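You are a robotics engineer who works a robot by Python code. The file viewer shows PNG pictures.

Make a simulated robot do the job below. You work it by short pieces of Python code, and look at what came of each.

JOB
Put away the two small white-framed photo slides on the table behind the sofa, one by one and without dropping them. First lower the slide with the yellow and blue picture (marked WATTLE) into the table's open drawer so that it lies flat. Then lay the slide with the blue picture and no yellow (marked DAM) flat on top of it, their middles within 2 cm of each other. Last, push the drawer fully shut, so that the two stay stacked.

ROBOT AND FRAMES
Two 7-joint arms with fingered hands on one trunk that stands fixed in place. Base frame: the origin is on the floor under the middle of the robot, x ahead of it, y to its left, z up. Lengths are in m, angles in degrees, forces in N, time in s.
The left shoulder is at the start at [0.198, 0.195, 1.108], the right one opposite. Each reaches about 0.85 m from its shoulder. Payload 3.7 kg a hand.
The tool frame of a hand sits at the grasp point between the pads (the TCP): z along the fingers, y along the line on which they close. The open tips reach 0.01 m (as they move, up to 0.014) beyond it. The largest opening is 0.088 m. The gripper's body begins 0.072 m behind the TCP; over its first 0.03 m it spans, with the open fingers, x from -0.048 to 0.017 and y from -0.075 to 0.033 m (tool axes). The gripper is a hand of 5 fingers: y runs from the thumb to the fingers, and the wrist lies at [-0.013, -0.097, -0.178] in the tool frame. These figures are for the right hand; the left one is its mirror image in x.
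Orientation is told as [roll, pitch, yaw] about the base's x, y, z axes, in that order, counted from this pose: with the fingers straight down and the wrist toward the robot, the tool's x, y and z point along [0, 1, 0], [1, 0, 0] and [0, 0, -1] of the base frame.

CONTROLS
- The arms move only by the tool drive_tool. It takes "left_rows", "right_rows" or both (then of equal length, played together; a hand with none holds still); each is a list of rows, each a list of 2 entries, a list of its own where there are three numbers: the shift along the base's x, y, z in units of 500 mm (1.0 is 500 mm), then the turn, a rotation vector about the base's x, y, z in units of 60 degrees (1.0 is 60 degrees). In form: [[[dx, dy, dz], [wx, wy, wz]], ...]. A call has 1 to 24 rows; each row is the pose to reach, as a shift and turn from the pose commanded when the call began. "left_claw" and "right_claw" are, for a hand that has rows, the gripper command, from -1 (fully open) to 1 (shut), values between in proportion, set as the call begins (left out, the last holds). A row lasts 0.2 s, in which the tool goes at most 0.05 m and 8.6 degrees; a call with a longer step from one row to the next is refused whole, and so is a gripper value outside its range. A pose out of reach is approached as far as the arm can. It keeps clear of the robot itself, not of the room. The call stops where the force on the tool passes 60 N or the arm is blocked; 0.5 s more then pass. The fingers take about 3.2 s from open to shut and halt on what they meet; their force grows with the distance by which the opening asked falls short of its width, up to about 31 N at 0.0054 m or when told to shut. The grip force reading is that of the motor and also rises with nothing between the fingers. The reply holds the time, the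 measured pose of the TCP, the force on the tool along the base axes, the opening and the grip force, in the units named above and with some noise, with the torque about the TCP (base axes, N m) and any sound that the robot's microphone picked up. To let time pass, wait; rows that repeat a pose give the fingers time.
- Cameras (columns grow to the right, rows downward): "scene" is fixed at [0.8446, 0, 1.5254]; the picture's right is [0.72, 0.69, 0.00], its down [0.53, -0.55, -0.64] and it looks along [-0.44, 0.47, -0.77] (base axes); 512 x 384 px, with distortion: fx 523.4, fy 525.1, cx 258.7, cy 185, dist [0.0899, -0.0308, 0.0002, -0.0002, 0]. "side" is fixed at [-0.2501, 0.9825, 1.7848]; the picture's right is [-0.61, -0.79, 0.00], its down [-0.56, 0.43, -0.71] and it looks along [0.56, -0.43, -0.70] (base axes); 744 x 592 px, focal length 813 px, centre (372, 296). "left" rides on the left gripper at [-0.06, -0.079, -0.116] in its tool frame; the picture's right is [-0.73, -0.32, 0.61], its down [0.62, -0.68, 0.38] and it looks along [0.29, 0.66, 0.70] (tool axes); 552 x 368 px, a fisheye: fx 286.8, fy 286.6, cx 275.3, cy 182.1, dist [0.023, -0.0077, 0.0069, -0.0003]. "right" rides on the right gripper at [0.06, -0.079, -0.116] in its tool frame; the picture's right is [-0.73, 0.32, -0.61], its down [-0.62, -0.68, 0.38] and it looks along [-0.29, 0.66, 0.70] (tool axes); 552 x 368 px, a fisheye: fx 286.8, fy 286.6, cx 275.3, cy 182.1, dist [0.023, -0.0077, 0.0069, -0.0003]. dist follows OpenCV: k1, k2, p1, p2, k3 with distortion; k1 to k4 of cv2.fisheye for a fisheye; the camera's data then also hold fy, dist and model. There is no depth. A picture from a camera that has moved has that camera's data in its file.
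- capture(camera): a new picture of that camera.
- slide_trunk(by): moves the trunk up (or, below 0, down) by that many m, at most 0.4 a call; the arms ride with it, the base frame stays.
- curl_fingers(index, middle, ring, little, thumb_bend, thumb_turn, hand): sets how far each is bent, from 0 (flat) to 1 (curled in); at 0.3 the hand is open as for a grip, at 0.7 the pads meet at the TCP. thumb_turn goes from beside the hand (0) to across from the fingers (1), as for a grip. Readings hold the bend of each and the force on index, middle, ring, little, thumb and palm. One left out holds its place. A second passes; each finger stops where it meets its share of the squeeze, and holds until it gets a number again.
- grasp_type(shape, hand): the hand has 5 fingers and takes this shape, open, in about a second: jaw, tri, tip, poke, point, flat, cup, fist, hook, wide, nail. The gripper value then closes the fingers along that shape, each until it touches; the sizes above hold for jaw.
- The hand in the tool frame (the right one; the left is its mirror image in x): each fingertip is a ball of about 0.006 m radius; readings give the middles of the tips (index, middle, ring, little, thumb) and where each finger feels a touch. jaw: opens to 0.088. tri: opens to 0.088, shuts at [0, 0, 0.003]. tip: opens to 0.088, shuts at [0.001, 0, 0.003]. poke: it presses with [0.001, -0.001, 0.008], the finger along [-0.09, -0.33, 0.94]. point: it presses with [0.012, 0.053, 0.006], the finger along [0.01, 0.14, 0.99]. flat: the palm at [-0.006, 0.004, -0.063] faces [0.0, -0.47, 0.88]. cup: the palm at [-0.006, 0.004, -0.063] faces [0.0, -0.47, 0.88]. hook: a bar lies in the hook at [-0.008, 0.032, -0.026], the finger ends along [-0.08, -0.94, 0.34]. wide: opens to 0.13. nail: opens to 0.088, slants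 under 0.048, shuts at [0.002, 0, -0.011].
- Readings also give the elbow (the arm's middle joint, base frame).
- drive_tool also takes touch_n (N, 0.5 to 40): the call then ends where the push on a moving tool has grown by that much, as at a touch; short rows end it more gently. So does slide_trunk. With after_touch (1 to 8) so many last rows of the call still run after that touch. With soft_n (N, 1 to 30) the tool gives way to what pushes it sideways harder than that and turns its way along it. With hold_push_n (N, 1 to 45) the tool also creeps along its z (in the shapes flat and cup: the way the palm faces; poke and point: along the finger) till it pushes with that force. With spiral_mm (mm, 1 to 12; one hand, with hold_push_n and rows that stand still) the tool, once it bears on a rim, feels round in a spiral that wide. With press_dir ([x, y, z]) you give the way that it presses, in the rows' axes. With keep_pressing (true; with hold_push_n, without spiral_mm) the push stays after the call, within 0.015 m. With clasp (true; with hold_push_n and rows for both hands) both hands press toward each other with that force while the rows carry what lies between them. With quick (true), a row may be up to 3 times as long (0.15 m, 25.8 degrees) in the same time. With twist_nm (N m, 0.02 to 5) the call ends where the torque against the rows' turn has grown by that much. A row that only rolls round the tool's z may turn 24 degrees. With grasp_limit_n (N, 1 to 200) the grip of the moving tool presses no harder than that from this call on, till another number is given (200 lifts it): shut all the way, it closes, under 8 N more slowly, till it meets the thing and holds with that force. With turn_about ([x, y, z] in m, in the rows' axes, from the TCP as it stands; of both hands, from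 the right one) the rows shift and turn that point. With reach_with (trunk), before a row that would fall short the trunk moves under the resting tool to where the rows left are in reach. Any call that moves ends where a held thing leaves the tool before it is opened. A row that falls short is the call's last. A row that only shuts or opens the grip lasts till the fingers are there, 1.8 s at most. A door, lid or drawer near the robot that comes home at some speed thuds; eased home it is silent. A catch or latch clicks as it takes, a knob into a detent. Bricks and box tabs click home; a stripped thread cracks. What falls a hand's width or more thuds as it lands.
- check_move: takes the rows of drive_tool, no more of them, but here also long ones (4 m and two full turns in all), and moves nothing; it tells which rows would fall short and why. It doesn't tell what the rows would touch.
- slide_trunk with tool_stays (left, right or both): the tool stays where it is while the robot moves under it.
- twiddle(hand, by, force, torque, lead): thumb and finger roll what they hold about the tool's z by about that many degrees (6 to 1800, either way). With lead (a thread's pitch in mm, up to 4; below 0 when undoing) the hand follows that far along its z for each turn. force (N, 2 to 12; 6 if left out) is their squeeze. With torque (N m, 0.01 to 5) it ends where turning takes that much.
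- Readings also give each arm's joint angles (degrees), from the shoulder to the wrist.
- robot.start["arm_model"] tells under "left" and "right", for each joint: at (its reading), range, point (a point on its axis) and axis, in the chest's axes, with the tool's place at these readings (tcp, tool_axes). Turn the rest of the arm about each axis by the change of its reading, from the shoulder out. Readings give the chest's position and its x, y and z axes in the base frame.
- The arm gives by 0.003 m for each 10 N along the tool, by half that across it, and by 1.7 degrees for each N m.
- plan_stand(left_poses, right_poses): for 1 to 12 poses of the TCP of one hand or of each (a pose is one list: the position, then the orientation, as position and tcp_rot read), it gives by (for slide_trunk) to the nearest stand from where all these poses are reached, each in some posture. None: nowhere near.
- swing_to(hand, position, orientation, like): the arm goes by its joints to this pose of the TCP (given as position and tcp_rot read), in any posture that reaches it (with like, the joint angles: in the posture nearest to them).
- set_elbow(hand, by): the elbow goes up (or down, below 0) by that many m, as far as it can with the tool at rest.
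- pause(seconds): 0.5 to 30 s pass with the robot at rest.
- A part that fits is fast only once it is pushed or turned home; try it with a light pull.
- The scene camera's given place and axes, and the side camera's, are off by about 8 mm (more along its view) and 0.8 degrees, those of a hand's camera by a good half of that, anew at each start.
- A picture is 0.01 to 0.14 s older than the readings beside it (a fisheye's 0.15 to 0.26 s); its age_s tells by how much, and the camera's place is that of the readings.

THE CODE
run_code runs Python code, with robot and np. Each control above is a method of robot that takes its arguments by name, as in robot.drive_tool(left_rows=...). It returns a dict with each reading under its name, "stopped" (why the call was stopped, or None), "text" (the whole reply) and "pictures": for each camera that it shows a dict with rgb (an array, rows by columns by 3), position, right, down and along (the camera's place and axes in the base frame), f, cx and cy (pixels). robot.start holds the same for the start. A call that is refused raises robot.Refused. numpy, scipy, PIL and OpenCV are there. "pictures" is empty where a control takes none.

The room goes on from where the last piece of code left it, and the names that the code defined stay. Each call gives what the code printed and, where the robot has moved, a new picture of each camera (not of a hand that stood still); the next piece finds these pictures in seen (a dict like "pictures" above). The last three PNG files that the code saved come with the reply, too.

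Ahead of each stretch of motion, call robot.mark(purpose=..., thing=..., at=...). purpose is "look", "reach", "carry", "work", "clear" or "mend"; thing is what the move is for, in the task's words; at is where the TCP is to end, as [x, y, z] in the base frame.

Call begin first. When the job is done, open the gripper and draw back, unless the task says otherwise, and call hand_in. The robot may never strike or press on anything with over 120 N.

Request:
begin()

```text
The code runs in /workdir/runs/start0.
time: 0.0
left_position: [0.3705, 0.4914, 0.9248]
left_tcp_rot: [0.0, 0.0, 0.0]
left_wrist_force: [0.1, -0.6, -0.4]
left_ft_torque: [-0.01, -0.01, 0.01]
left_gripper_width: 0.0877
left_grip_force: 0.0
left_shape: jaw
left_bend: [0.3, 0.3, 0.3, 0.3, 0.3, 0.97]
left_finger forces: [0.0, 0.0, 0.0, 0.0, 0.0, 0.0]
left_fingertips: [[-0.005, 0.0493, 0.0017], [0.0089, 0.0494, 0.0036], [0.0227, 0.0492, 0.0005], [0.0359, 0.0486, -0.016], [-0.0001, -0.0505, 0.0013]]
left_joint angles: [-27.1, 40.0, 80.6, 131.5, 84.3, -78.9, -8.2]
left_elbow: [0.0011, 0.4324, 0.9751]
right_position: [0.5975, 0.0208, 0.9892]
right_tcp_rot: [0.1, -0.1, 0.1]
right_wrist_force: [-0.3, -0.7, 0.0]
right_ft_torque: [0.0, 0.01, 0.03]
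right_gripper_width: 0.0877
right_grip_force: 0.0
right_shape: jaw
right_bend: [0.3, 0.3, 0.3, 0.3, 0.3, 0.97]
right_finger forces: [0.0, 0.0, 0.0, 0.0, 0.0, 0.0]
right_fingertips: [[0.0052, 0.0491, 0.0014], [-0.0094, 0.0502, 0.0028], [-0.0223, 0.0503, -0.0003], [-0.0357, 0.0485, -0.0162], [-0.0001, -0.0497, 0.001]]
right_joint angles: [122.3, 23.0, -81.2, 120.8, -120.6, 100.8, -87.7]
right_elbow: [0.5139, -0.2994, 1.1234]
trunk travel left (down, up): [-0.133, 0.283]
chest position: [0.1792, 0.0003, 1.1178]
chest axes: [[0.8657, 0.0, -0.5006], [0.0, 1.0, 0.0], [0.5006, 0.0, 0.8657]]
at 0 s; pictures: scene, right, left, side
```

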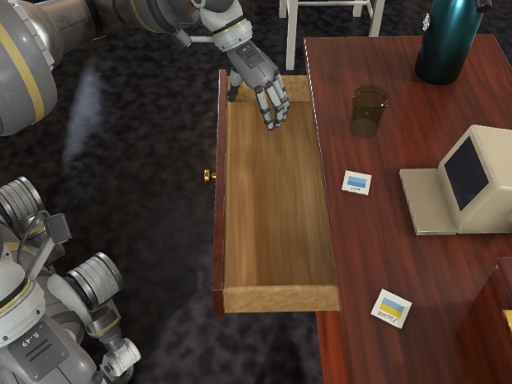

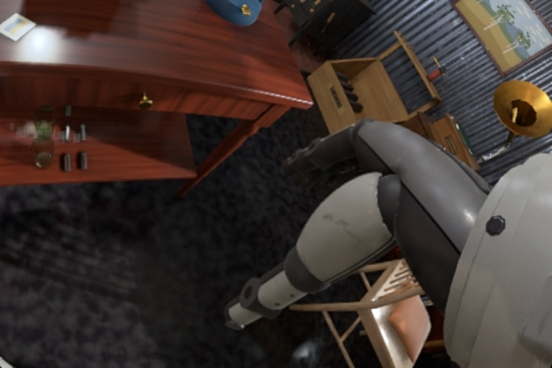

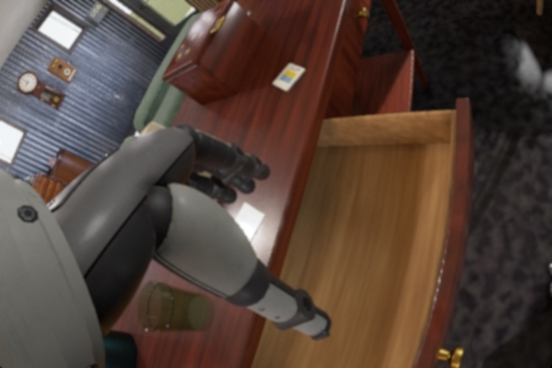

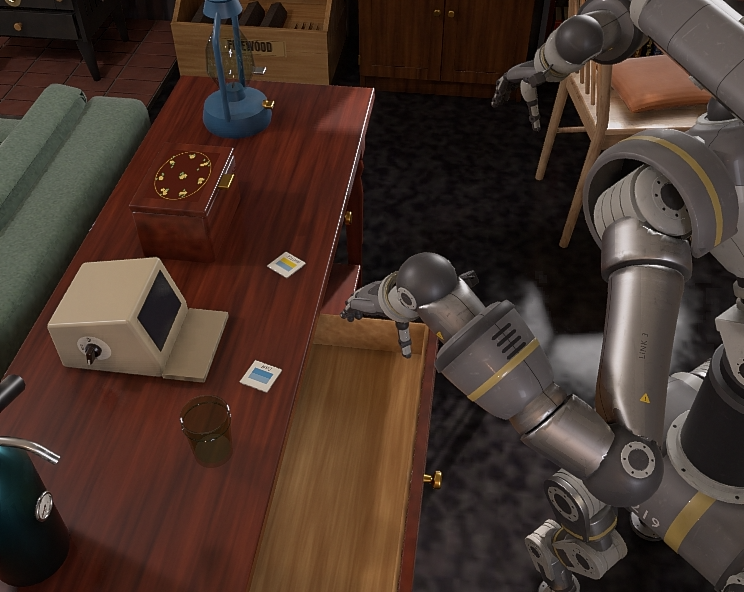

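```python
import numpy as np, cv2, json
from PIL import Image
S=robot.start
print([k for k in S.keys()])
for k,p in S['pictures'].items():
    print(k,{a:(b if a!='rgb' else b.shape) for a,b in p.items()})
    Image.fromarray(p['rgb']).save(f'start_{k}.png')
print(json.dumps(S['arm_model'],default=lambda o:np.asarray(o).tolist())[:4000])
print([m for m in dir(robot) if not m.startswith('_')])
```

```text
['stopped', 'text', 'time', 'left_position', 'left_tcp_rot', 'left_wrist_force', 'left_ft_torque', 'left_gripper_width', 'left_grip_force', 'left_shape', 'left_bend', 'left_finger forces', 'left_fingertips', 'left_joint angles', 'left_elbow', 'right_position', 'right_tcp_rot', 'right_wrist_force', 'right_ft_torque', 'right_gripper_width', 'right_grip_force', 'right_shape', 'right_bend', 'right_finger forces', 'right_fingertips', 'right_joint angles', 'right_elbow', 'trunk travel left (down, up)', 'chest position', 'chest axes', 'pictures', 'arm_model']
scene {'position': array([0.8446, 0.    , 1.5254]), 'right': array([0.7238, 0.69  , 0.    ]), 'down': array([ 0.528 , -0.5538, -0.6439]), 'along': array([-0.4443,  0.466 , -0.7651]), 'f': 523.4, 'cx': 258.7, 'cy': 185.0, 'fy': 525.1, 'dist': array([ 0.0899, -0.0308,  0.0002, -0.0002,  0.    ]), 'model': 'radial', 'age_s': 0.047, 'rgb': (384, 512, 3)}
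right {'position': array([0.5193, 0.0806, 1.104 ]), 'right': array([ 0.3233, -0.726 ,  0.607 ]), 'down': array([-0.6809, -0.6239, -0.3837]), 'along': array([ 0.6572, -0.2893, -0.6959]), 'f': 286.8, 'cx': 275.3, 'cy': 182.1, 'fy': 286.6, 'dist': array([ 0.023 , -0.0077,  0.0069, -0.0003]), 'model': 'fisheye', 'age_s': 0.211, 'rgb': (368, 552, 3)}
left {'position': array([0.2926, 0.4309, 1.0424]), 'right': array([-0.3235, -0.7259, -0.607 ]), 'down': array([-0.6808,  0.624 , -0.3835]), 'along': array([ 0.6571,  0.2893, -0.696 ]), 'f': 286.8, 'cx': 275.3, 'cy': 182.1, 'fy': 286.6, 'dist': array([ 0.023 , -0.0077,  0.0069, -0.0003]), 'model': 'fisheye', 'age_s': 0.225, 'rgb': (368, 552, 3)}
side {'position': array([-0.2501,  0.9825,  1.7848]), 'right': array([-0.6102, -0.7922,  0.    ]), 'down': array([-0.5564,  0.4286, -0.7118]), 'along': array([ 0.5639, -0.4344, -0.7023]), 'f': 813.3, 'cx': 372.0, 'cy': 296.0, 'age_s': 0.025, 'rgb': (592, 744, 3)}
{"left": {"at": [-27.11, 40.02, 80.61, 131.52, 84.35, -78.87, -8.17], "range": [[-66.0, 170.0], [-23.0, 147.0], [-147.0, 147.0], [2.0, 144.0], [-164.0, 164.0], [-115.0, 115.0], [-172.0, 172.0]], "point": [[0.02, 0.125, 0.0], [0.02, 0.195, 0.0], [-0.0148, 0.2592, -0.0681], [-0.0831, 0.4317, -0.2122], [-0.0276, 0.4748, -0.1372], [0.0887, 0.504, 0.0339], [0.1393, 0.504, 0.0125]], "axis": [[0.0, -1.0, 0.0], [0.8901, 0.0, -0.4557], [0.349, -0.6431, 0.6817], [0.8304, -0.1249, -0.543], [-0.5565, -0.1394, -0.8191], [0.0553, -0.9899, 0.1309], [-0.9208, 0.0001, 0.39]], "slides": [false, false, false, false, false, false, false], "tcp": [0.2615, 0.4913, -0.0715], "tool_axes": [[0.0001, 1.0, -0.0001], [0.8656, -0.0001, 0.5007], [0.5007, -0.0001, -0.8656]]}, "right": {"at": [122.29, 23.03, -81.2, 120.77, -120.55, 100.77, -87.72], "range": [[-66.0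, 170.0], [-23.0, 147.0], [-147.0, 147.0], [2.0, 144.0], [-164.0, 164.0], [-115.0, 115.0], [-172.0, 172.0]], "point": [[0.02, -0.125, 0.0], [0.02, -0.195, 0.0], [0.0977, -0.2341, 0.0491], [0.2863, -0.2979, 0.1737], [0.2917, -0.1976, 0.1951], [0.2526, 0.0075, 0.2029], [0.3032, 0.0075, 0.1814]], "axis": [[0.0, -1.0, 0.0], [0.5341, 0.0, -0.8454], [0.778, -0.3912, 0.4916], [-0.5784, -0.1407, 0.8035], [-0.1873, 0.9816, 0.0371], [-0.3897, -0.0396, -0.9201], [0.9208, 0.0001, -0.39]], "slides": [false, false, false, false, false, false, false], "tcp": [0.4255, 0.0201, 0.0975], "tool_axes": [[0.0, 1.0, 0.0001], [0.8656, -0.0001, 0.5007], [0.5007, 0.0001, -0.8656]]}}
['Refused', 'start']
at 0 s; pictures: start_right.png, start_left.png, start_side.png
```

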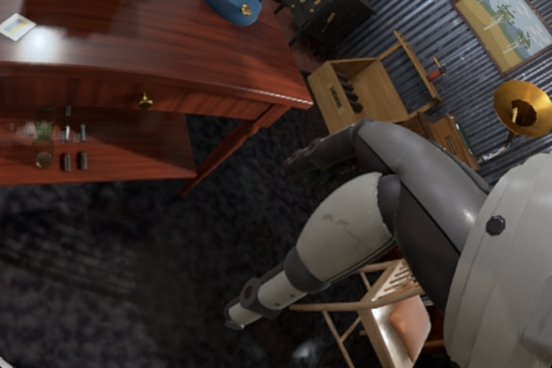

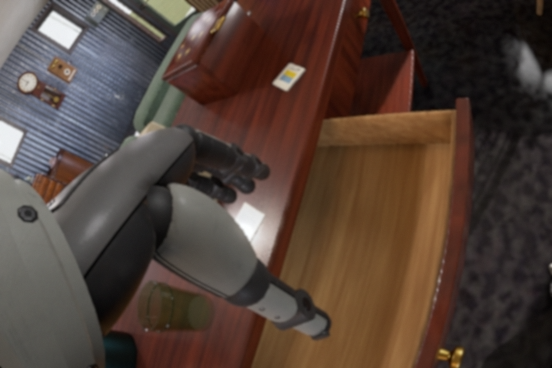

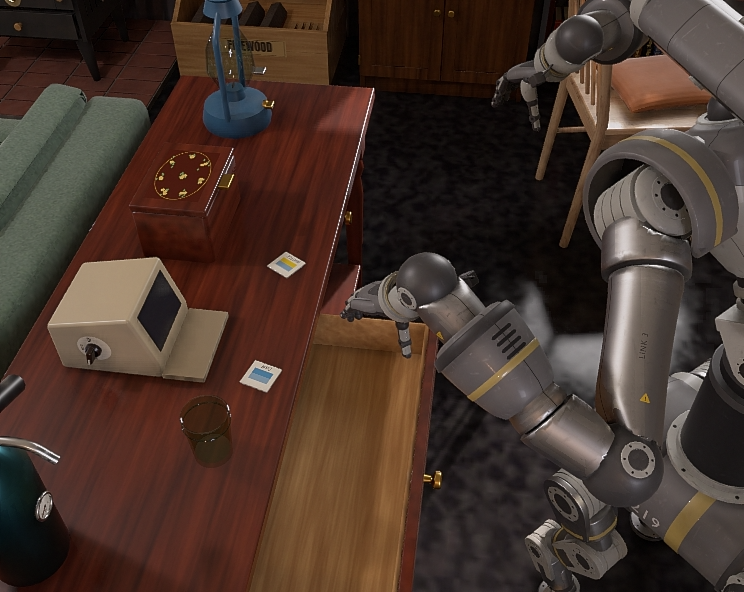

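```python
from scipy.spatial.transform import Rotation as Rot
from scipy.optimize import least_squares
def Kd(p):
    K=np.array([[p['f'],0,p['cx']],[0,p.get('fy',p['f']),p['cy']],[0,0,1.]])
    return K,np.array(p.get('dist',np.zeros(5)),float),p.get('model','pin')
def Rc(p):
    R=np.array([p['right'],p['down'],p['along']],float).T
    u,s,v=np.linalg.svd(R); return u@v
def ray(p,uv):
    K,d,m=Kd(p); a=np.array([[uv]],float)
    n=(cv2.fisheye.undistortPoints(a,K,d) if m=='fisheye' else cv2.undistortPoints(a,K,d))[0,0]
    v=Rc(p)@np.array([n[0],n[1],1]); return np.array(p['position'],float),v/np.linalg.norm(v)
def proj(p,X):
    K,d,m=Kd(p); X=np.atleast_2d(np.array(X,float)); c=(X-p['position'])@Rc(p)
    if m=='fisheye':
        r=np.hypot(c[:,0],c[:,1]); th=np.arctan2(r,c[:,2]); t=th*(1+d[0]*th**2+d[1]*th**4+d[2]*th**6+d[3]*th**8)
        return np.c_[K[0,0]*t*c[:,0]/r+K[0,2],K[1,1]*t*c[:,1]/r+K[1,2]]
    return cv2.projectPoints(c.reshape(-1,1,3),np.zeros(3),np.zeros(3),K,d)[0].reshape(-1,2)
def onz(p,uv,z):
    o,v=ray(p,uv); return o+v*(z-o[2])/v[2]
def tri(obs):
    A=np.zeros((3,3));b=np.zeros(3);L=[]
    for p,uv in obs:
        o,v=ray(p,uv);M=np.eye(3)-np.outer(v,v);A+=M;b+=M@o;L.append((M,o))
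    X=np.linalg.solve(A,b); return X,[np.linalg.norm(M@(X-o)) for M,o in L]
def cap(c):
    r=robot.capture(camera=c); return r['pictures'][c]
def avg(c,n=6):
    ps=[cap(c) for i in range(n)]
    p=dict(ps[-1]); p['rgb']=np.mean([q['rgb'].astype(float) for q in ps],0).round().astype(np.uint8); return p
def crop(p,x0,y0,x1,y1,s,grid=10,gain=1.0):
    im=p['rgb'][y0:y1,x0:x1]
    if gain!=1: im=(255*(im/255.)**(1/gain)).astype(np.uint8)
    im=cv2.resize(im,None,fx=s,fy=s,interpolation=cv2.INTER_CUBIC).copy()
    for x in range((x0//grid+1)*grid,x1,grid):
        u=int((x-x0+.5)*s); cv2.line(im,(u,0),(u,7),(0,255,0),1); cv2.putText(im,str(x),(u-12,18),0,0.35,(0,255,0),1)
    for y in range((y0//grid+1)*grid,y1,grid):
        v=int((y-y0+.5)*s); cv2.line(im,(0,v),(7,v),(0,255,0),1); cv2.putText(im,str(y),(9,v+4),0,0.35,(0,255,0),1)
    return im
def save(im,n): Image.fromarray(im).save(n)
P0={c:avg(c,5) for c in ['scene','side','left','right']}
a=crop(P0['scene'],362,279,422,339,8); b=crop(P0['scene'],326,153,386,213,8)
c=crop(P0['side'],256,235,316,295,8); d=crop(P0['side'],231,346,291,406,8)
save(np.vstack([np.hstack([a,b]),np.hstack([c,d])]),'sl.png')
save(crop(P0['scene'],0,0,512,384,2.5,50,1.3),'sc.png')
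save(crop(P0['side'],150,200,550,592,3,20,1.3),'sd.png')
```

```text
at 0 s; pictures: sl.png, sc.png, sd.png
```

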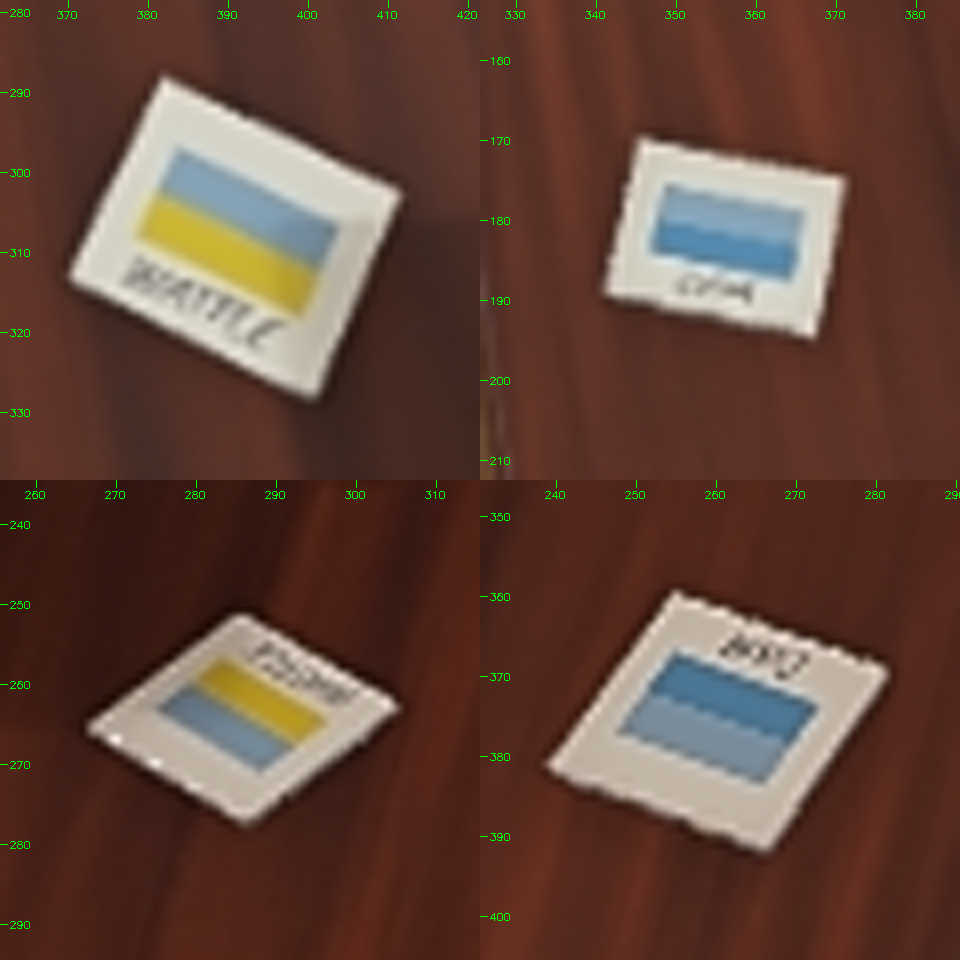

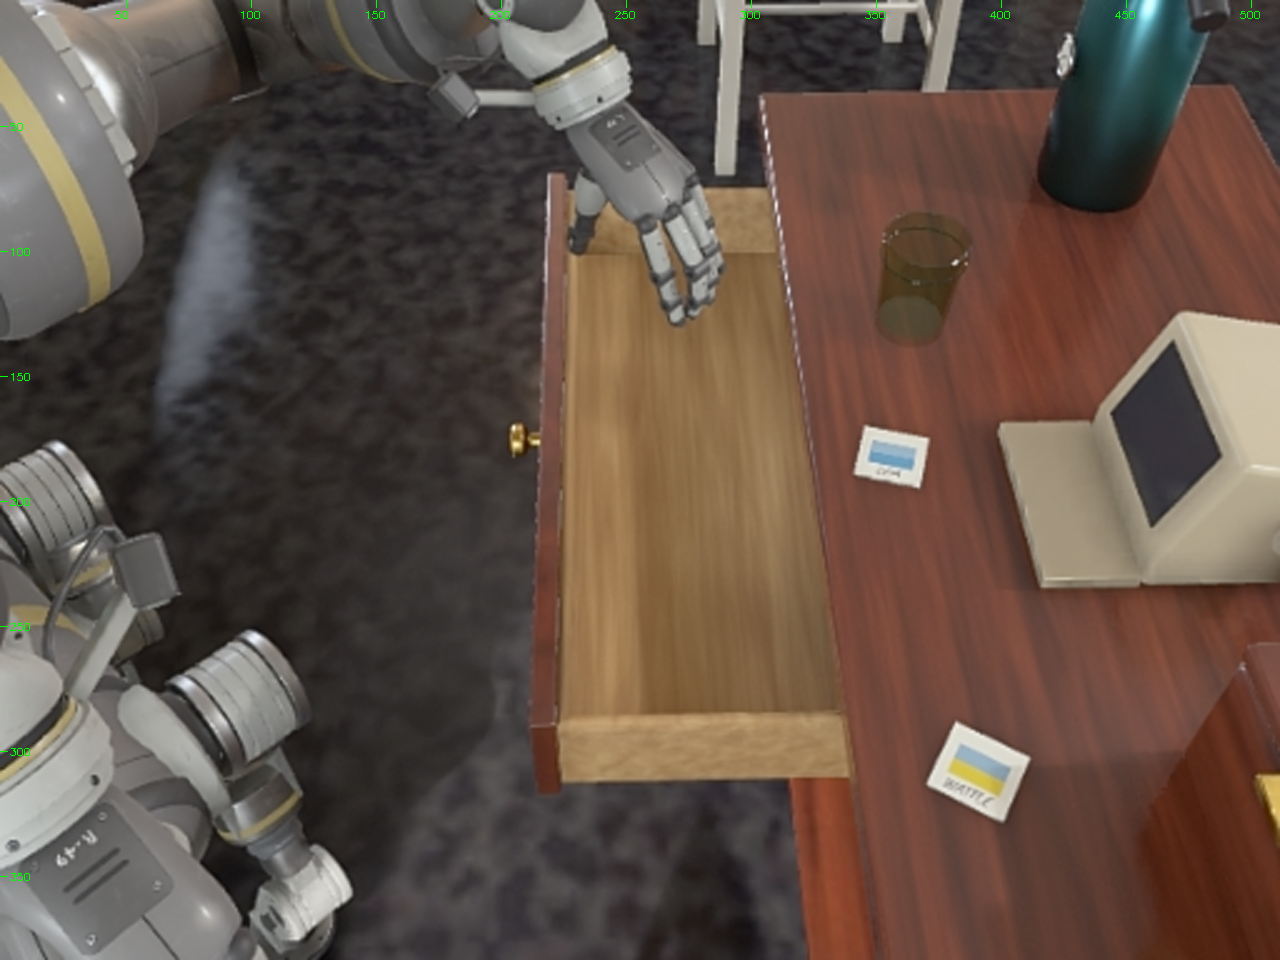

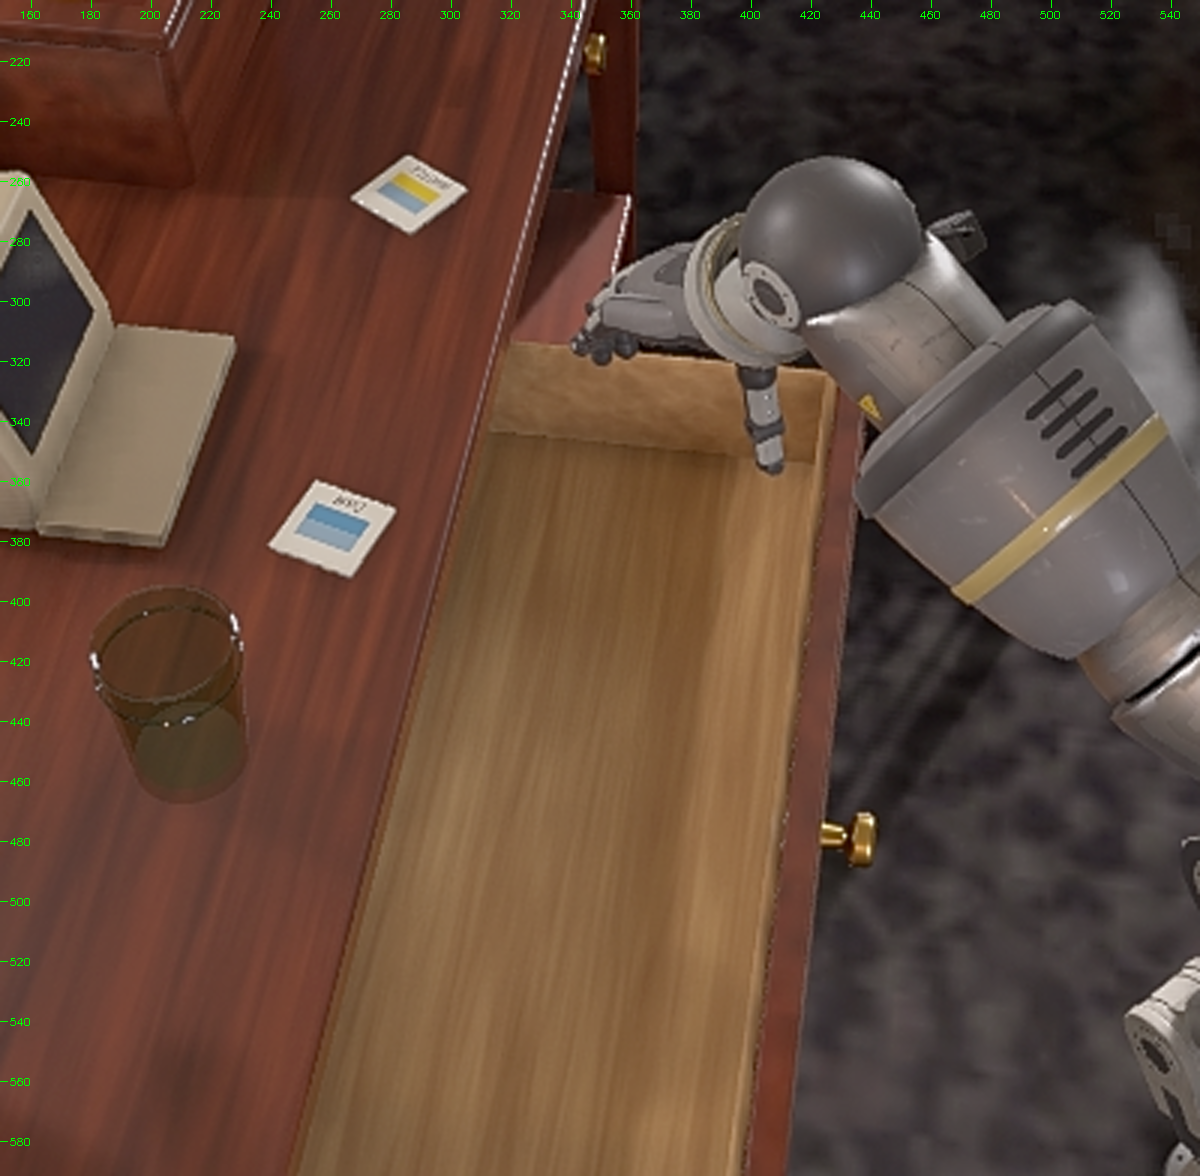

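```python
sc,sd,lf,rt=[P0[k] for k in ['scene','side','left','right']]
def cz(x0,y0,s,pts): return np.array([[x0+u/s-.5,y0+v/s-.5] for u,v in pts])
# order: TL,TR,BR,BL (text at bottom)
W_sc=cz(362,279,8,[(163,74),(404,191),(316,401),(67,277)])
D_sc=cz(326,153,8,[(638-480,136),(848-480,178),(817-480,340),(602-480,294)])
W_sd=cz(256,235,8,[(247,828-480),(84,728-480),(241,611-480),(403,708-480)])
D_sd=cz(231,346,8,[(768-480,854-480),(543-480,767-480),(674-480,590-480),(892-480,670-480)])
from scipy.ndimage import map_coordinates
def refine(p,C,w=3.0,it=2):
    im=p['rgb'].astype(float); g=im[...,1]*.5+im[...,2]*.5
    C=np.array(C,float)
    K,d,m=Kd(p)
    for _ in range(it):
        planes=[]
        cen=C.mean(0)
        for i in range(4):
            a,b=C[i],C[(i+1)%4]; t=(b-a)/np.linalg.norm(b-a); n=np.array([-t[1],t[0]])
            if n@(a-cen)<0:n=-n
            pts=[]
            for s in np.linspace(.15,.85,25):
                q=a+s*(b-a); ss=np.linspace(-w,w,61)
                v=map_coordinates(g,[q[1]+ss*n[1],q[0]+ss*n[0]],order=1)
                hi=v[:30].max(); lo=v[30:].min(); mid=(hi+lo)/2
                k=np.where((v[:-1]>=mid)&(v[1:]<mid))[0]
                if len(k):
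                    k=k[np.argmin(abs(k-30))]; f=(v[k]-mid)/(v[k]-v[k+1]); pts.append(q+n*(ss[k]+f*(ss[1]-ss[0])))
            V=np.array([ray(p,x)[1] for x in pts]); planes.append(np.linalg.svd(V)[2][2])
        out=[]
        for i in range(4):
            v=np.cross(planes[i-1],planes[i]); 
            if v@p['along']<0:v=-v
            out.append(proj(p,p['position']+v/np.linalg.norm(v))[0])
        C=np.array(out)
    return C
W_sc,D_sc=refine(sc,W_sc,2.5),refine(sc,D_sc,2.5); W_sd,D_sd=refine(sd,W_sd,2.5),refine(sd,D_sd,2.5)
np.set_printoptions(precision=4,suppress=True,linewidth=150)
for n,A,B in [('W',W_sc,W_sd),('D',D_sc,D_sd)]:
    print(A.round(1).tolist(),B.round(1).tolist())
    X=[]
    for a,b in zip(A,B):
        x,e=tri([(sc,a),(sd,b)]); X.append(x); print(n,x,np.round(e,4))
    X=np.array(X); print(X.mean(0),[np.linalg.norm(X[i]-X[i-1]).round(4) for i in range(4)])
print('knob',tri([(sc,(207,175.5)),(sd,(437.5,479))]))
save(crop(lf,130,0,552,368,3,20,1.2),'l.png')
save(np.hstack([crop(lf,260,47,320,107,8),crop(rt,0,0,60,60,8),crop(lf,220,190,280,250,8)]),'h.png')
```

```text
[[381.9, 288.1], [411.7, 302.6], [400.6, 328.8], [370.0, 313.1]] [[286.3, 277.5], [266.0, 265.6], [285.5, 251.0], [306.0, 262.8]]
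W [0.6992 0.4453 0.7656] [0.0028 0.0028]
W [0.748  0.4573 0.7659] [0.0036 0.0036]
W [0.7597 0.407  0.7671] [0.003 0.003]
W [0.7105 0.3952 0.7664] [0.0019 0.0019]
[0.7293 0.4262 0.7663] [np.float64(0.0514), np.float64(0.0502), np.float64(0.0516), np.float64(0.0506)]
[[345.4, 169.9], [371.2, 174.8], [367.7, 194.6], [340.9, 189.3]] [[266.5, 391.9], [238.6, 381.7], [254.7, 359.5], [281.9, 369.2]]
D [0.4987 0.614  0.7606] [0.004 0.004]
D [0.5429 0.6383 0.761 ] [0.0046 0.0046]
D [0.5674 0.5929 0.7616] [0.0044 0.0044]
D [0.523  0.5686 0.7613] [0.004 0.004]
[0.533  0.6035 0.7611] [np.float64(0.0514), np.float64(0.0505), np.float64(0.0516), np.float64(0.0506)]
knob (array([0.2512, 0.463 , 0.6725]), [np.float64(0.001732916352638477), np.float64(0.0017329163526385958)])
at 0 s; pictures: l.png, h.png
```

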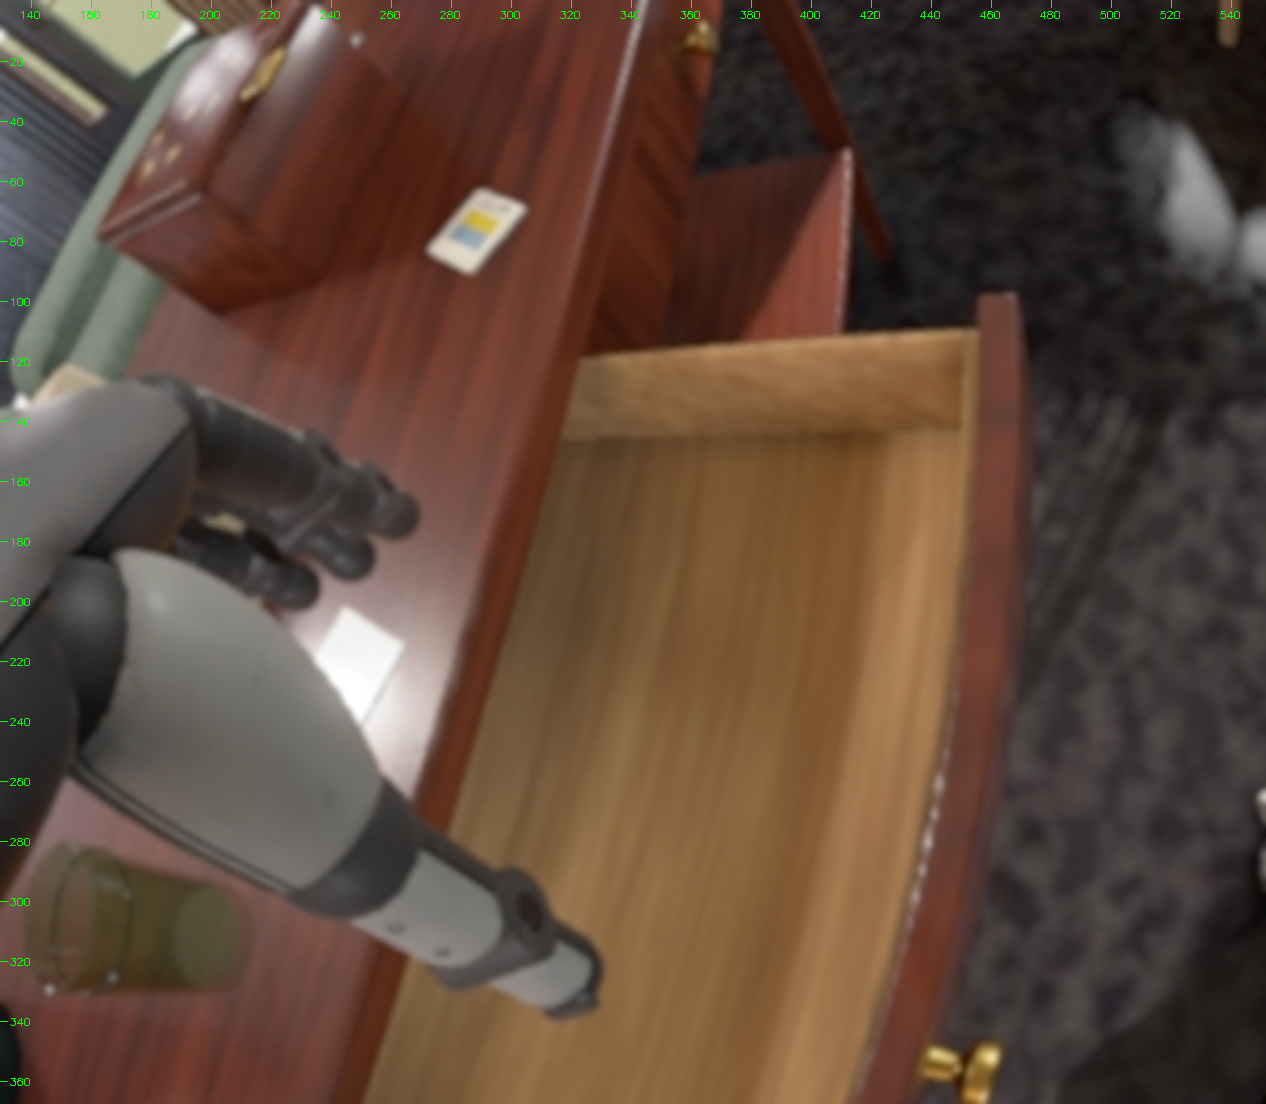

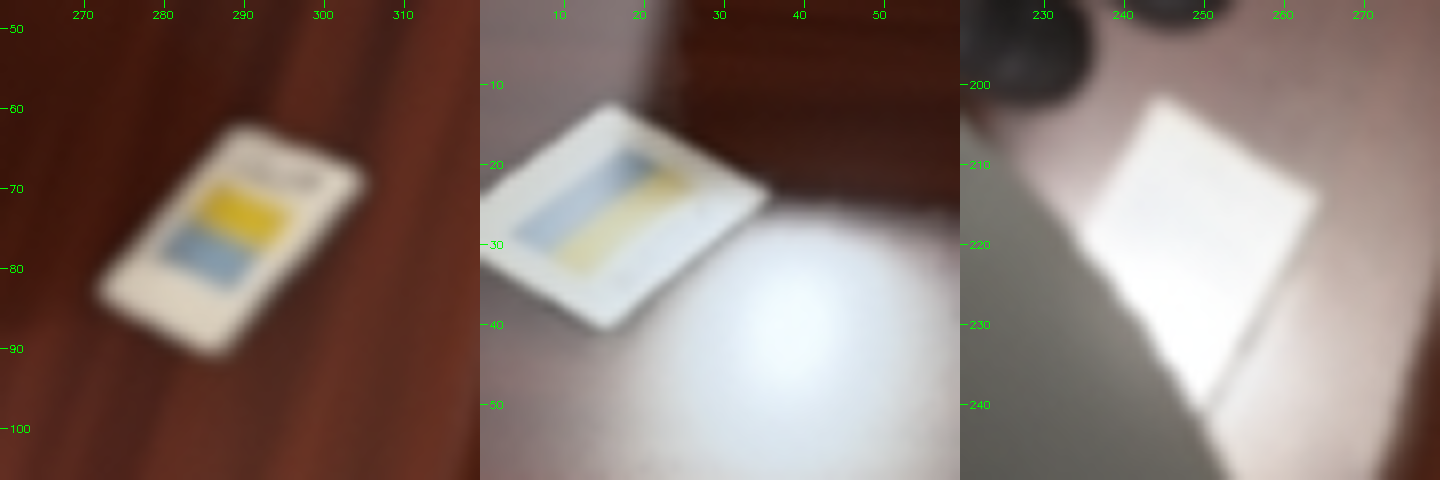

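```python
r1=np.hstack([crop(sc,200,270,260,330,8,10,1.5),crop(sc,205,55,265,115,8,10,1.5),crop(sc,245,85,305,145,8,10,1.5)])
r2=np.hstack([crop(sd,390,310,450,370,8,10,1.5),crop(sd,305,295,365,355,8,10,1.5),crop(sd,485,75,545,135,8,10,1.5)])
save(np.vstack([r1,r2]),'a.png')
r1=np.hstack([crop(lf,420,90,480,150,8,10,1.5),crop(lf,280,290,340,350,8,10,1.5),crop(lf,220,145,280,205,8,10,1.5)])
r2=np.hstack([crop(rt,270,75,330,135,8,10,1.5),crop(sd,340,60,400,120,8,10,1.5),crop(rt,210,285,270,345,8,10,1.5)])
save(np.vstack([r1,r2]),'b.png')
r1=np.hstack([crop(sc,180,145,240,205,8,10,1.5),crop(sd,405,450,465,510,8,10,1.5),crop(lf,420,308,480,368,8,10,1.5)])
r2=np.hstack([crop(rt,115,70,175,130,8,10,1.5),crop(sd,320,190,380,250,8,10,1.5),crop(lf,335,0,395,60,8,10,1.5)])
save(np.vstack([r1,r2]),'c.png')
```

```text
at 0 s; pictures: a.png, b.png, c.png
```

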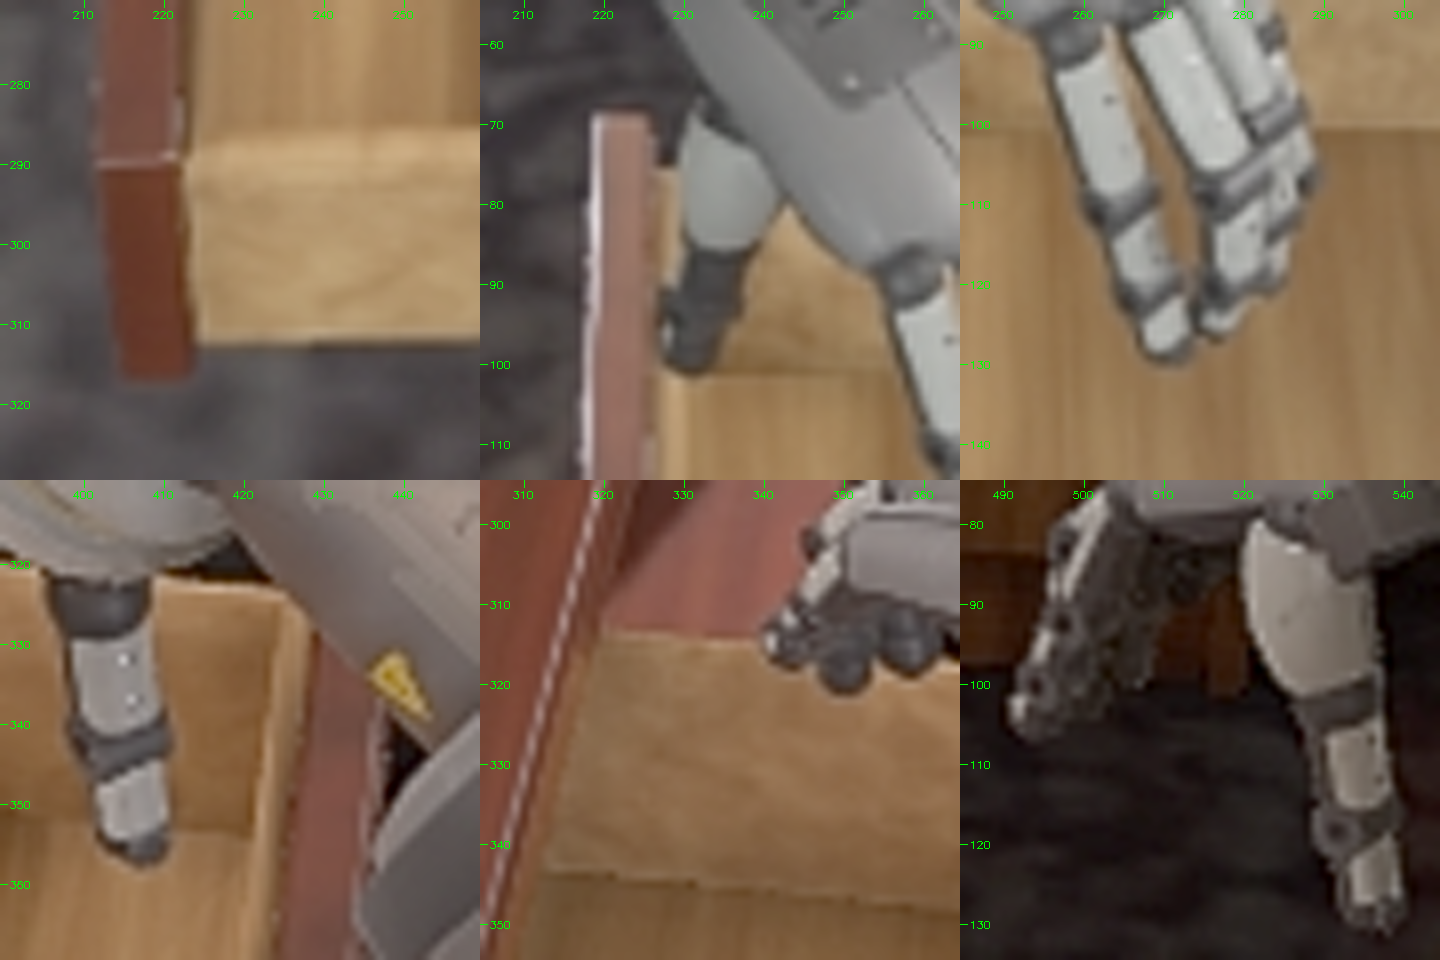

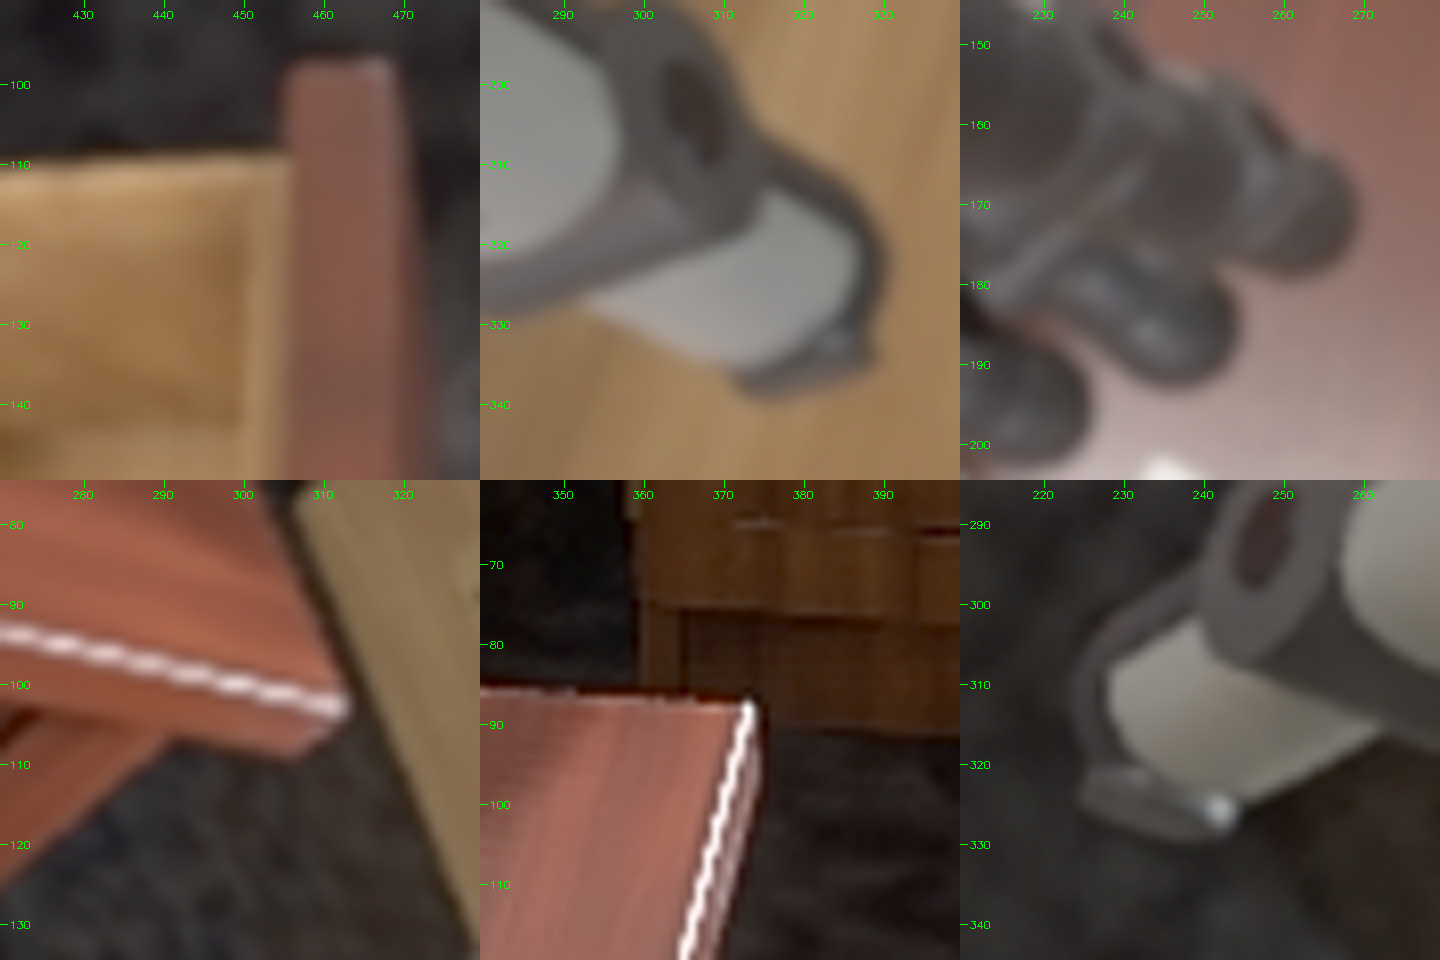

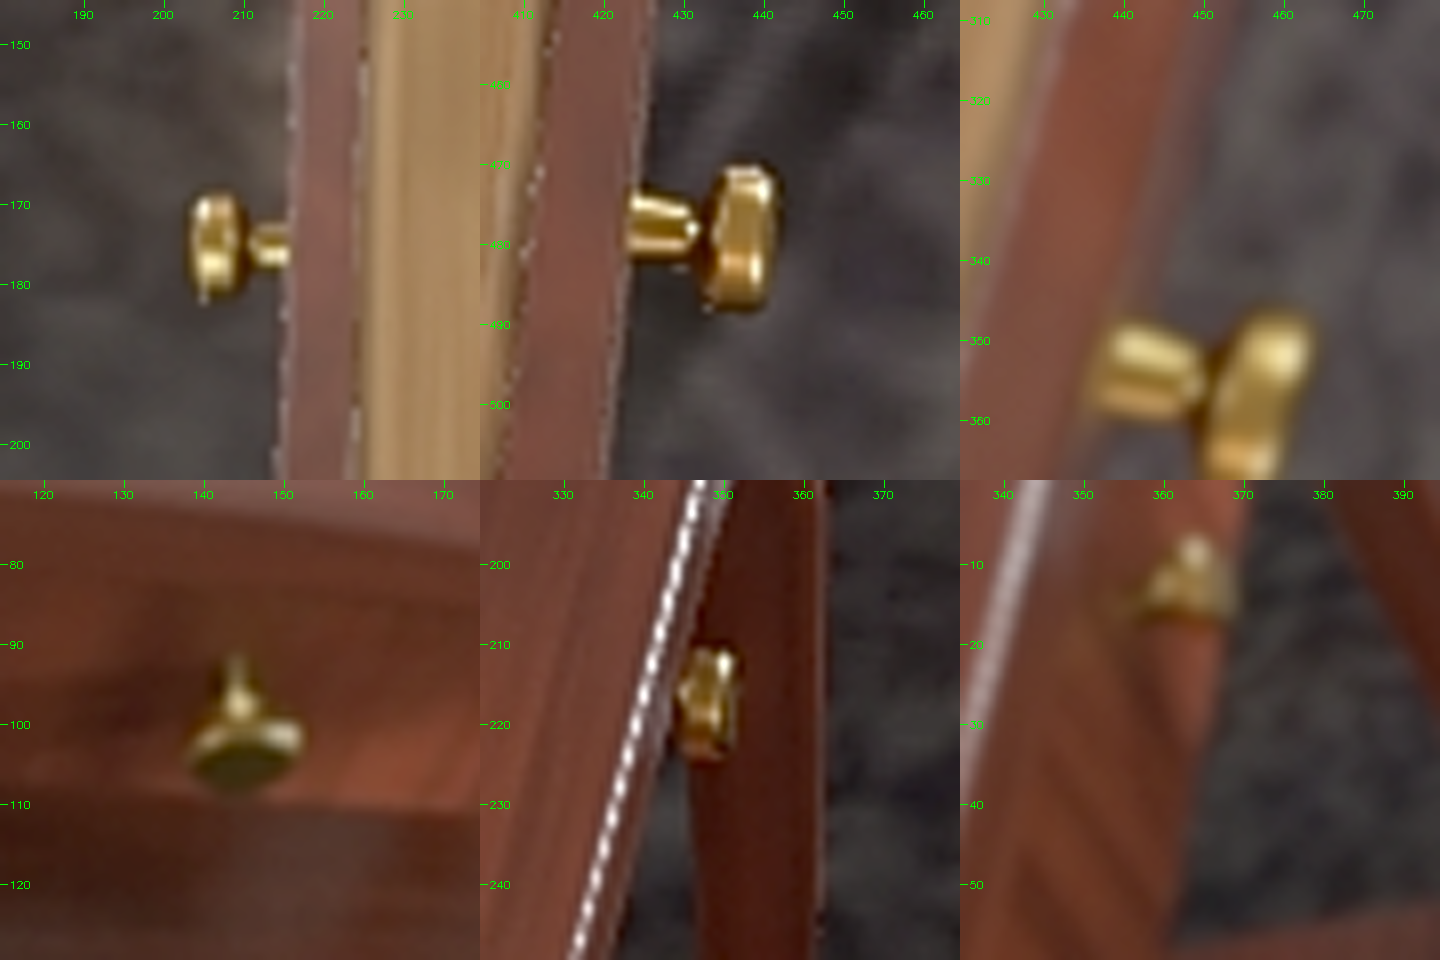

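```python
R0=np.array([[0,1,0],[1,0,0],[0,0,-1.]]).T
def Rtool(rpy): return Rot.from_euler('xyz',rpy,degrees=True).as_matrix()@R0
def tips(r,h): return np.array(r[h+'_position'])+np.array(r[h+'_fingertips'])@Rtool(r[h+'_tcp_rot']).T
def corr(p,c):
    q=dict(p); R=Rc(p); q['position']=np.array(p['position'])+R@c[:3]; R2=R@Rot.from_rotvec(c[3:]).as_matrix()
    q['right'],q['down'],q['along']=R2.T; return q
def sq(x,y,z,a,s=0.05):
    c,sn=np.cos(a),np.sin(a); L=np.array([[-1,1],[1,1],[1,-1],[-1,-1]])*s/2
    return np.c_[x+c*L[:,0]-sn*L[:,1],y+sn*L[:,0]+c*L[:,1],np.full(4,z)]
W_lf=refine(lf,cz(260,47,8,[(220,362),(90,295),(240,120),(372,178)]),3)
print(W_lf)
names=dict(zt=.762,Wx=.729,Wy=.426,Wa=.235,Dx=.533,Dy=.603,Da=.5,s=.05,yaw=np.radians(43.6),
  uf=.53,ub=.548,v0=-.09,v1=.41,zf=.72,zb=.64,ui=.558,vi0=-.07,vi1=.39,zfl=.65,uk=.5,vk=.16,zk=.675,uk2=.73,vk2=-.38,ue=.735,ve0=-.7,ve1=.5,zs=.71)
def T(q,u,v,z):
    c,s=np.cos(q['yaw']),np.sin(q['yaw']); return np.array([c*u-s*v,s*u+c*v,z])
cams=['scene','side','left','right']
tl,tr=tips(S,'left'),tips(S,'right')
OBS=[]
def ob(c,p,f,uv,sig): OBS.append((c,{k:v for k,v in p.items() if k!='rgb'},f,np.array(uv,float),sig))
fW=lambda q:sq(q['Wx'],q['Wy'],q['zt'],q['Wa'],q['s']); fD=lambda q:sq(q['Dx'],q['Dy'],q['zt'],q['Da'],q['s'])
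ob('scene',sc,fW,W_sc,.4);ob('scene',sc,fD,D_sc,.4);ob('side',sd,fW,W_sd,.4);ob('side',sd,fD,D_sd,.4);ob('left',lf,fW,W_lf,.5)
ob('left',lf,lambda q:fD(q)[[0,2,3]],cz(220,190,8,[(1203-960,418),(1157-960,91),(1322-960,194)]),.8)
ob('right',rt,lambda q:fW(q)[[1,2,3]],cz(0,0,8,[(609-480,99),(775-480,194),(607-480,334)]),.8)
ob('scene',sc,lambda q:tl[[0,4]],[(270.3,126.3),(230.8,97.8)],.8)
ob('side',sd,lambda q:np.array([tl[4],tr[4],tr[0]]),[(406.2,353.3),(535.7,127),(494.5,103.7)],1.)
ob('left',lf,lambda q:tl[[0,1,2]],[(261.3,171.2),(246,184.8),(227.5,194.3)],1.5)
ob('scene',sc,lambda q:[T(q,q['uf'],q['v0'],q['zf']),T(q,q['ub'],q['v0'],q['zf']),T(q,q['uf'],q['v1'],q['zf']),T(q,q['ub'],q['v1'],q['zf']),T(q,q['uf'],q['v0'],q['zb']),T(q,q['uk'],q['vk'],q['zk'])],[(211.3,290.2),(222.3,289.8),(218.5,68.6),(226.2,68.6),(214.3,317),(206.6,175)],.7)
ob('left',lf,lambda q:[T(q,q['uf'],q['v0'],q['zf']),T(q,q['ub'],q['v0'],q['zf']),T(q,q['uk'],q['vk'],q['zk']),T(q,q['uk2'],q['vk2'],q['zk'])],[(468.3,96.7),(454.8,97),(456.3,358),(366,11.5)],1.)
ob('side',sd,lambda q:[T(q,q['uk'],q['vk'],q['zk']),T(q,q['uk2'],q['vk2'],q['zk']),T(q,q['ue'],q['ve0'],q['zt'])],[(437.3,479.2),(348,217.5),(373.5,87.5)],.8)
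ob('right',rt,lambda q:[T(q,q['uk2'],q['vk2'],q['zk']),T(q,q['ue'],q['ve0'],q['zt'])],[(145,103),(313,102.7)],1.)
LINES=[]
def ln(c,p,f,uvs,sig): LINES.append((c,{k:v for k,v in p.items() if k!='rgb'},f,np.array(uvs,float),sig))
fl0=lambda q:(T(q,.5,q['vi0'],q['zfl']),T(q,.7,q['vi0'],q['zfl']))
ln('side',sd,fl0,[(313,343.3),(360,347.8),(420,353.8)],.8)
ln('left',lf,fl0,[(445,143),(380,143.7),(322,145.7)],1.)
ln('scene',sc,lambda q:(T(q,.5,q['vi1'],q['zfl']),T(q,.7,q['vi1'],q['zfl'])),[(240,101),(300,100.5)],.7)
fe=lambda q:(T(q,q['ue'],0,q['zt']-.002),T(q,q['ue'],.3,q['zt']-.002))
ln('side',sd,fe,[(365,119),(346.5,191),(332,247),(320.3,296),(305.7,353)],.8)
ln('scene',sc,fe,[(304.5,40),(316.5,128),(329,224)],.8)
ln('left',lf,fe,[(343.5,2),(336,27),(325.5,65)],1.)
fs=lambda q:(T(q,.5,q['vi0']-.01,q['zs']),T(q,.7,q['vi0']-.01,q['zs']))
ln('side',sd,fs,[(321,313.2),(424,323.3)],1.); ln('left',lf,fs,[(421,110),(453,108.3)],1.); ln('scene',sc,fs,[(230,290.5),(255,290)],1.5)
PRI=[lambda q:(q['s']-.05)/.0005,lambda q:((q['vi0']-q['v0'])-(q['v1']-q['vi1']))/.001]
def solve(verbose=True):
    global Q,CC
    ks=list(names); 
    def un(x): return dict(zip(ks,x[24:])),{c:x[6*i:6*i+6] for i,c in enumerate(cams)}
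    def res(x,show=False):
        q,C=un(x); r=[]
        for c in cams:
            k=1 if c in('scene','side') else .55
            r+=list(C[c][:3]/(np.array([.004,.004,.007])*k))+list(C[c][3:]/(np.radians(.5)*k))
        for c,p,f,uv,s in OBS:
            e=(proj(corr(p,C[c]),f(q))-uv).ravel(); r+=list(e/s)
            if show: print(c,e.round(1))
        for c,p,f,uv,s in LINES:
            pp=corr(p,C[c]); a,b=f(q); n=np.cross(a-pp['position'],b-pp['position']); n/=np.linalg.norm(n)
            e=np.array([ray(pp,x)[1]@n*p['f'] for x in uv]); r+=list(e/s)
            if show: print('line',c,e.round(1))
        return np.array(r+[f(q) for f in PRI])
    s=least_squares(res,np.r_[np.zeros(24),[names[k] for k in ks]],x_scale=.01,loss='soft_l1',f_scale=2)
    if verbose: res(s.x,True)
    Q,CC=un(s.x); sig=np.sqrt(np.diag(np.linalg.pinv(s.jac.T@s.jac)))[24:]
    print({k:(round(float(Q[k]),4),round(float(g),4)) for k,g in zip(ks,sig)})
    for c in cams: print(c,CC[c][:3],np.degrees(CC[c][3:]))
solve()
print(np.degrees([Q['yaw'],Q['Wa'],Q['Da']]))
```

```text
[[286.4817  91.2674]
 [271.1392  83.3409]
 [288.875   61.9078]
 [305.9687  68.4211]]
scene [-0.4  0.1  0.1  0.1  0.3 -0.1 -0.2 -0.1]
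scene [-0.3  0.1  0.   0.2  0.3 -0.1  0.2 -0.1]
side [-0.   0.1  0.2 -0.1 -0.1  0.2 -0.6  0.1]
side [ 0.1 -0.1  0.1 -0.1 -0.1 -0.   0.1  0. ]
left [-0.2 -0.8  0.9 -0.3  0.6  0.5 -0.9 -0.2]
left [-2.5  4.1  0.4 -0.3  0.5 -0.2]
right [-0.2  0.2  0.1  0.1 -0.4 -0.2]
scene [-0.1 -0.  -0.2 -0.2]
side [ 0.   0.2 -0.  -0.2 -0.2 -0.1]
left [-1.6 -1.1  0.5 -0.1  1.7  1.7]
scene [-0.1 -0.  -0.2  0.1  0.   0.  -0.1 -0.   0.1 -0.   0.2 -0.3]
left [-0.1 -0.2 -0.4  0.3  0.3 -0.5 -1.4  0.9]
side [-0.   0.3  0.8 -0.3 -0.4  0.4]
right [0.1 0.1 0.6 0.1]
line side [-0.2  0.1  0.2]
line left [-0.2  0.1 -0. ]
line scene [-0.1  0.2]
line side [ 0.3  0.3  0.5 -0.4 -0.4]
line scene [ 0.5  0.2 -1. ]
line left [-0.4  0.3  0.6]
line side [-0.4 -0.4]
line left [0.3 0.3]
line scene [-0.2 -0.1]
code5:64: RuntimeWarning: invalid value encountered in sqrt
  Q,CC=un(s.x); sig=np.sqrt(np.diag(np.linalg.pinv(s.jac.T@s.jac)))[24:]
{'zt': (0.7618, 0.0015), 'Wx': (0.7306, 0.0017), 'Wy': (0.4393, 0.0011), 'Wa': (0.2358, 0.0069), 'Dx': (0.5324, 0.0012), 'Dy': (0.6159, 0.0012), 'Da': (0.5028, 0.0078), 's': (0.051, 0.0003), 'yaw': (0.7872, 0.0023), 'uf': (0.5356, 0.0012), 'ub': (0.5543, 0.0012), 'v0': (-0.1494, 0.002), 'v1': (0.464, 0.0035), 'zf': (0.7254, 0.0018), 'zb': (0.6259, 0.0038), 'ui': (0.1769, nan), 'vi0': (-0.1326, 0.0023), 'vi1': (0.4472, 0.0038), 'zfl': (0.6354, 0.0027), 'uk': (0.5136, 0.0012), 'vk': (0.1586, 0.0018), 'zk': (0.6766, 0.0023), 'uk2': (0.7505, 0.0022), 'vk2': (-0.4596, 0.0033), 'ue': (0.7501, 0.0013), 've0': (-0.8427, 0.0052), 've1': (0.247, 0.0), 'zs': (0.7097, 0.0023)}
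scene [ 0.0021 -0.0024 -0.0052] [ 0.3148  0.4475 -0.1476]
side [-0.0008 -0.001   0.0074] [-0.3292 -0.3097 -0.3062]
left [0.0012 0.0007 0.0008] [-0.2087 -0.0987 -0.0483]
right [-0.0003  0.0016 -0.0041] [-0.095  -0.0017 -0.1672]
[45.1025 13.5124 28.8063]
at 0 s; pictures: none, as the robot has not moved
```

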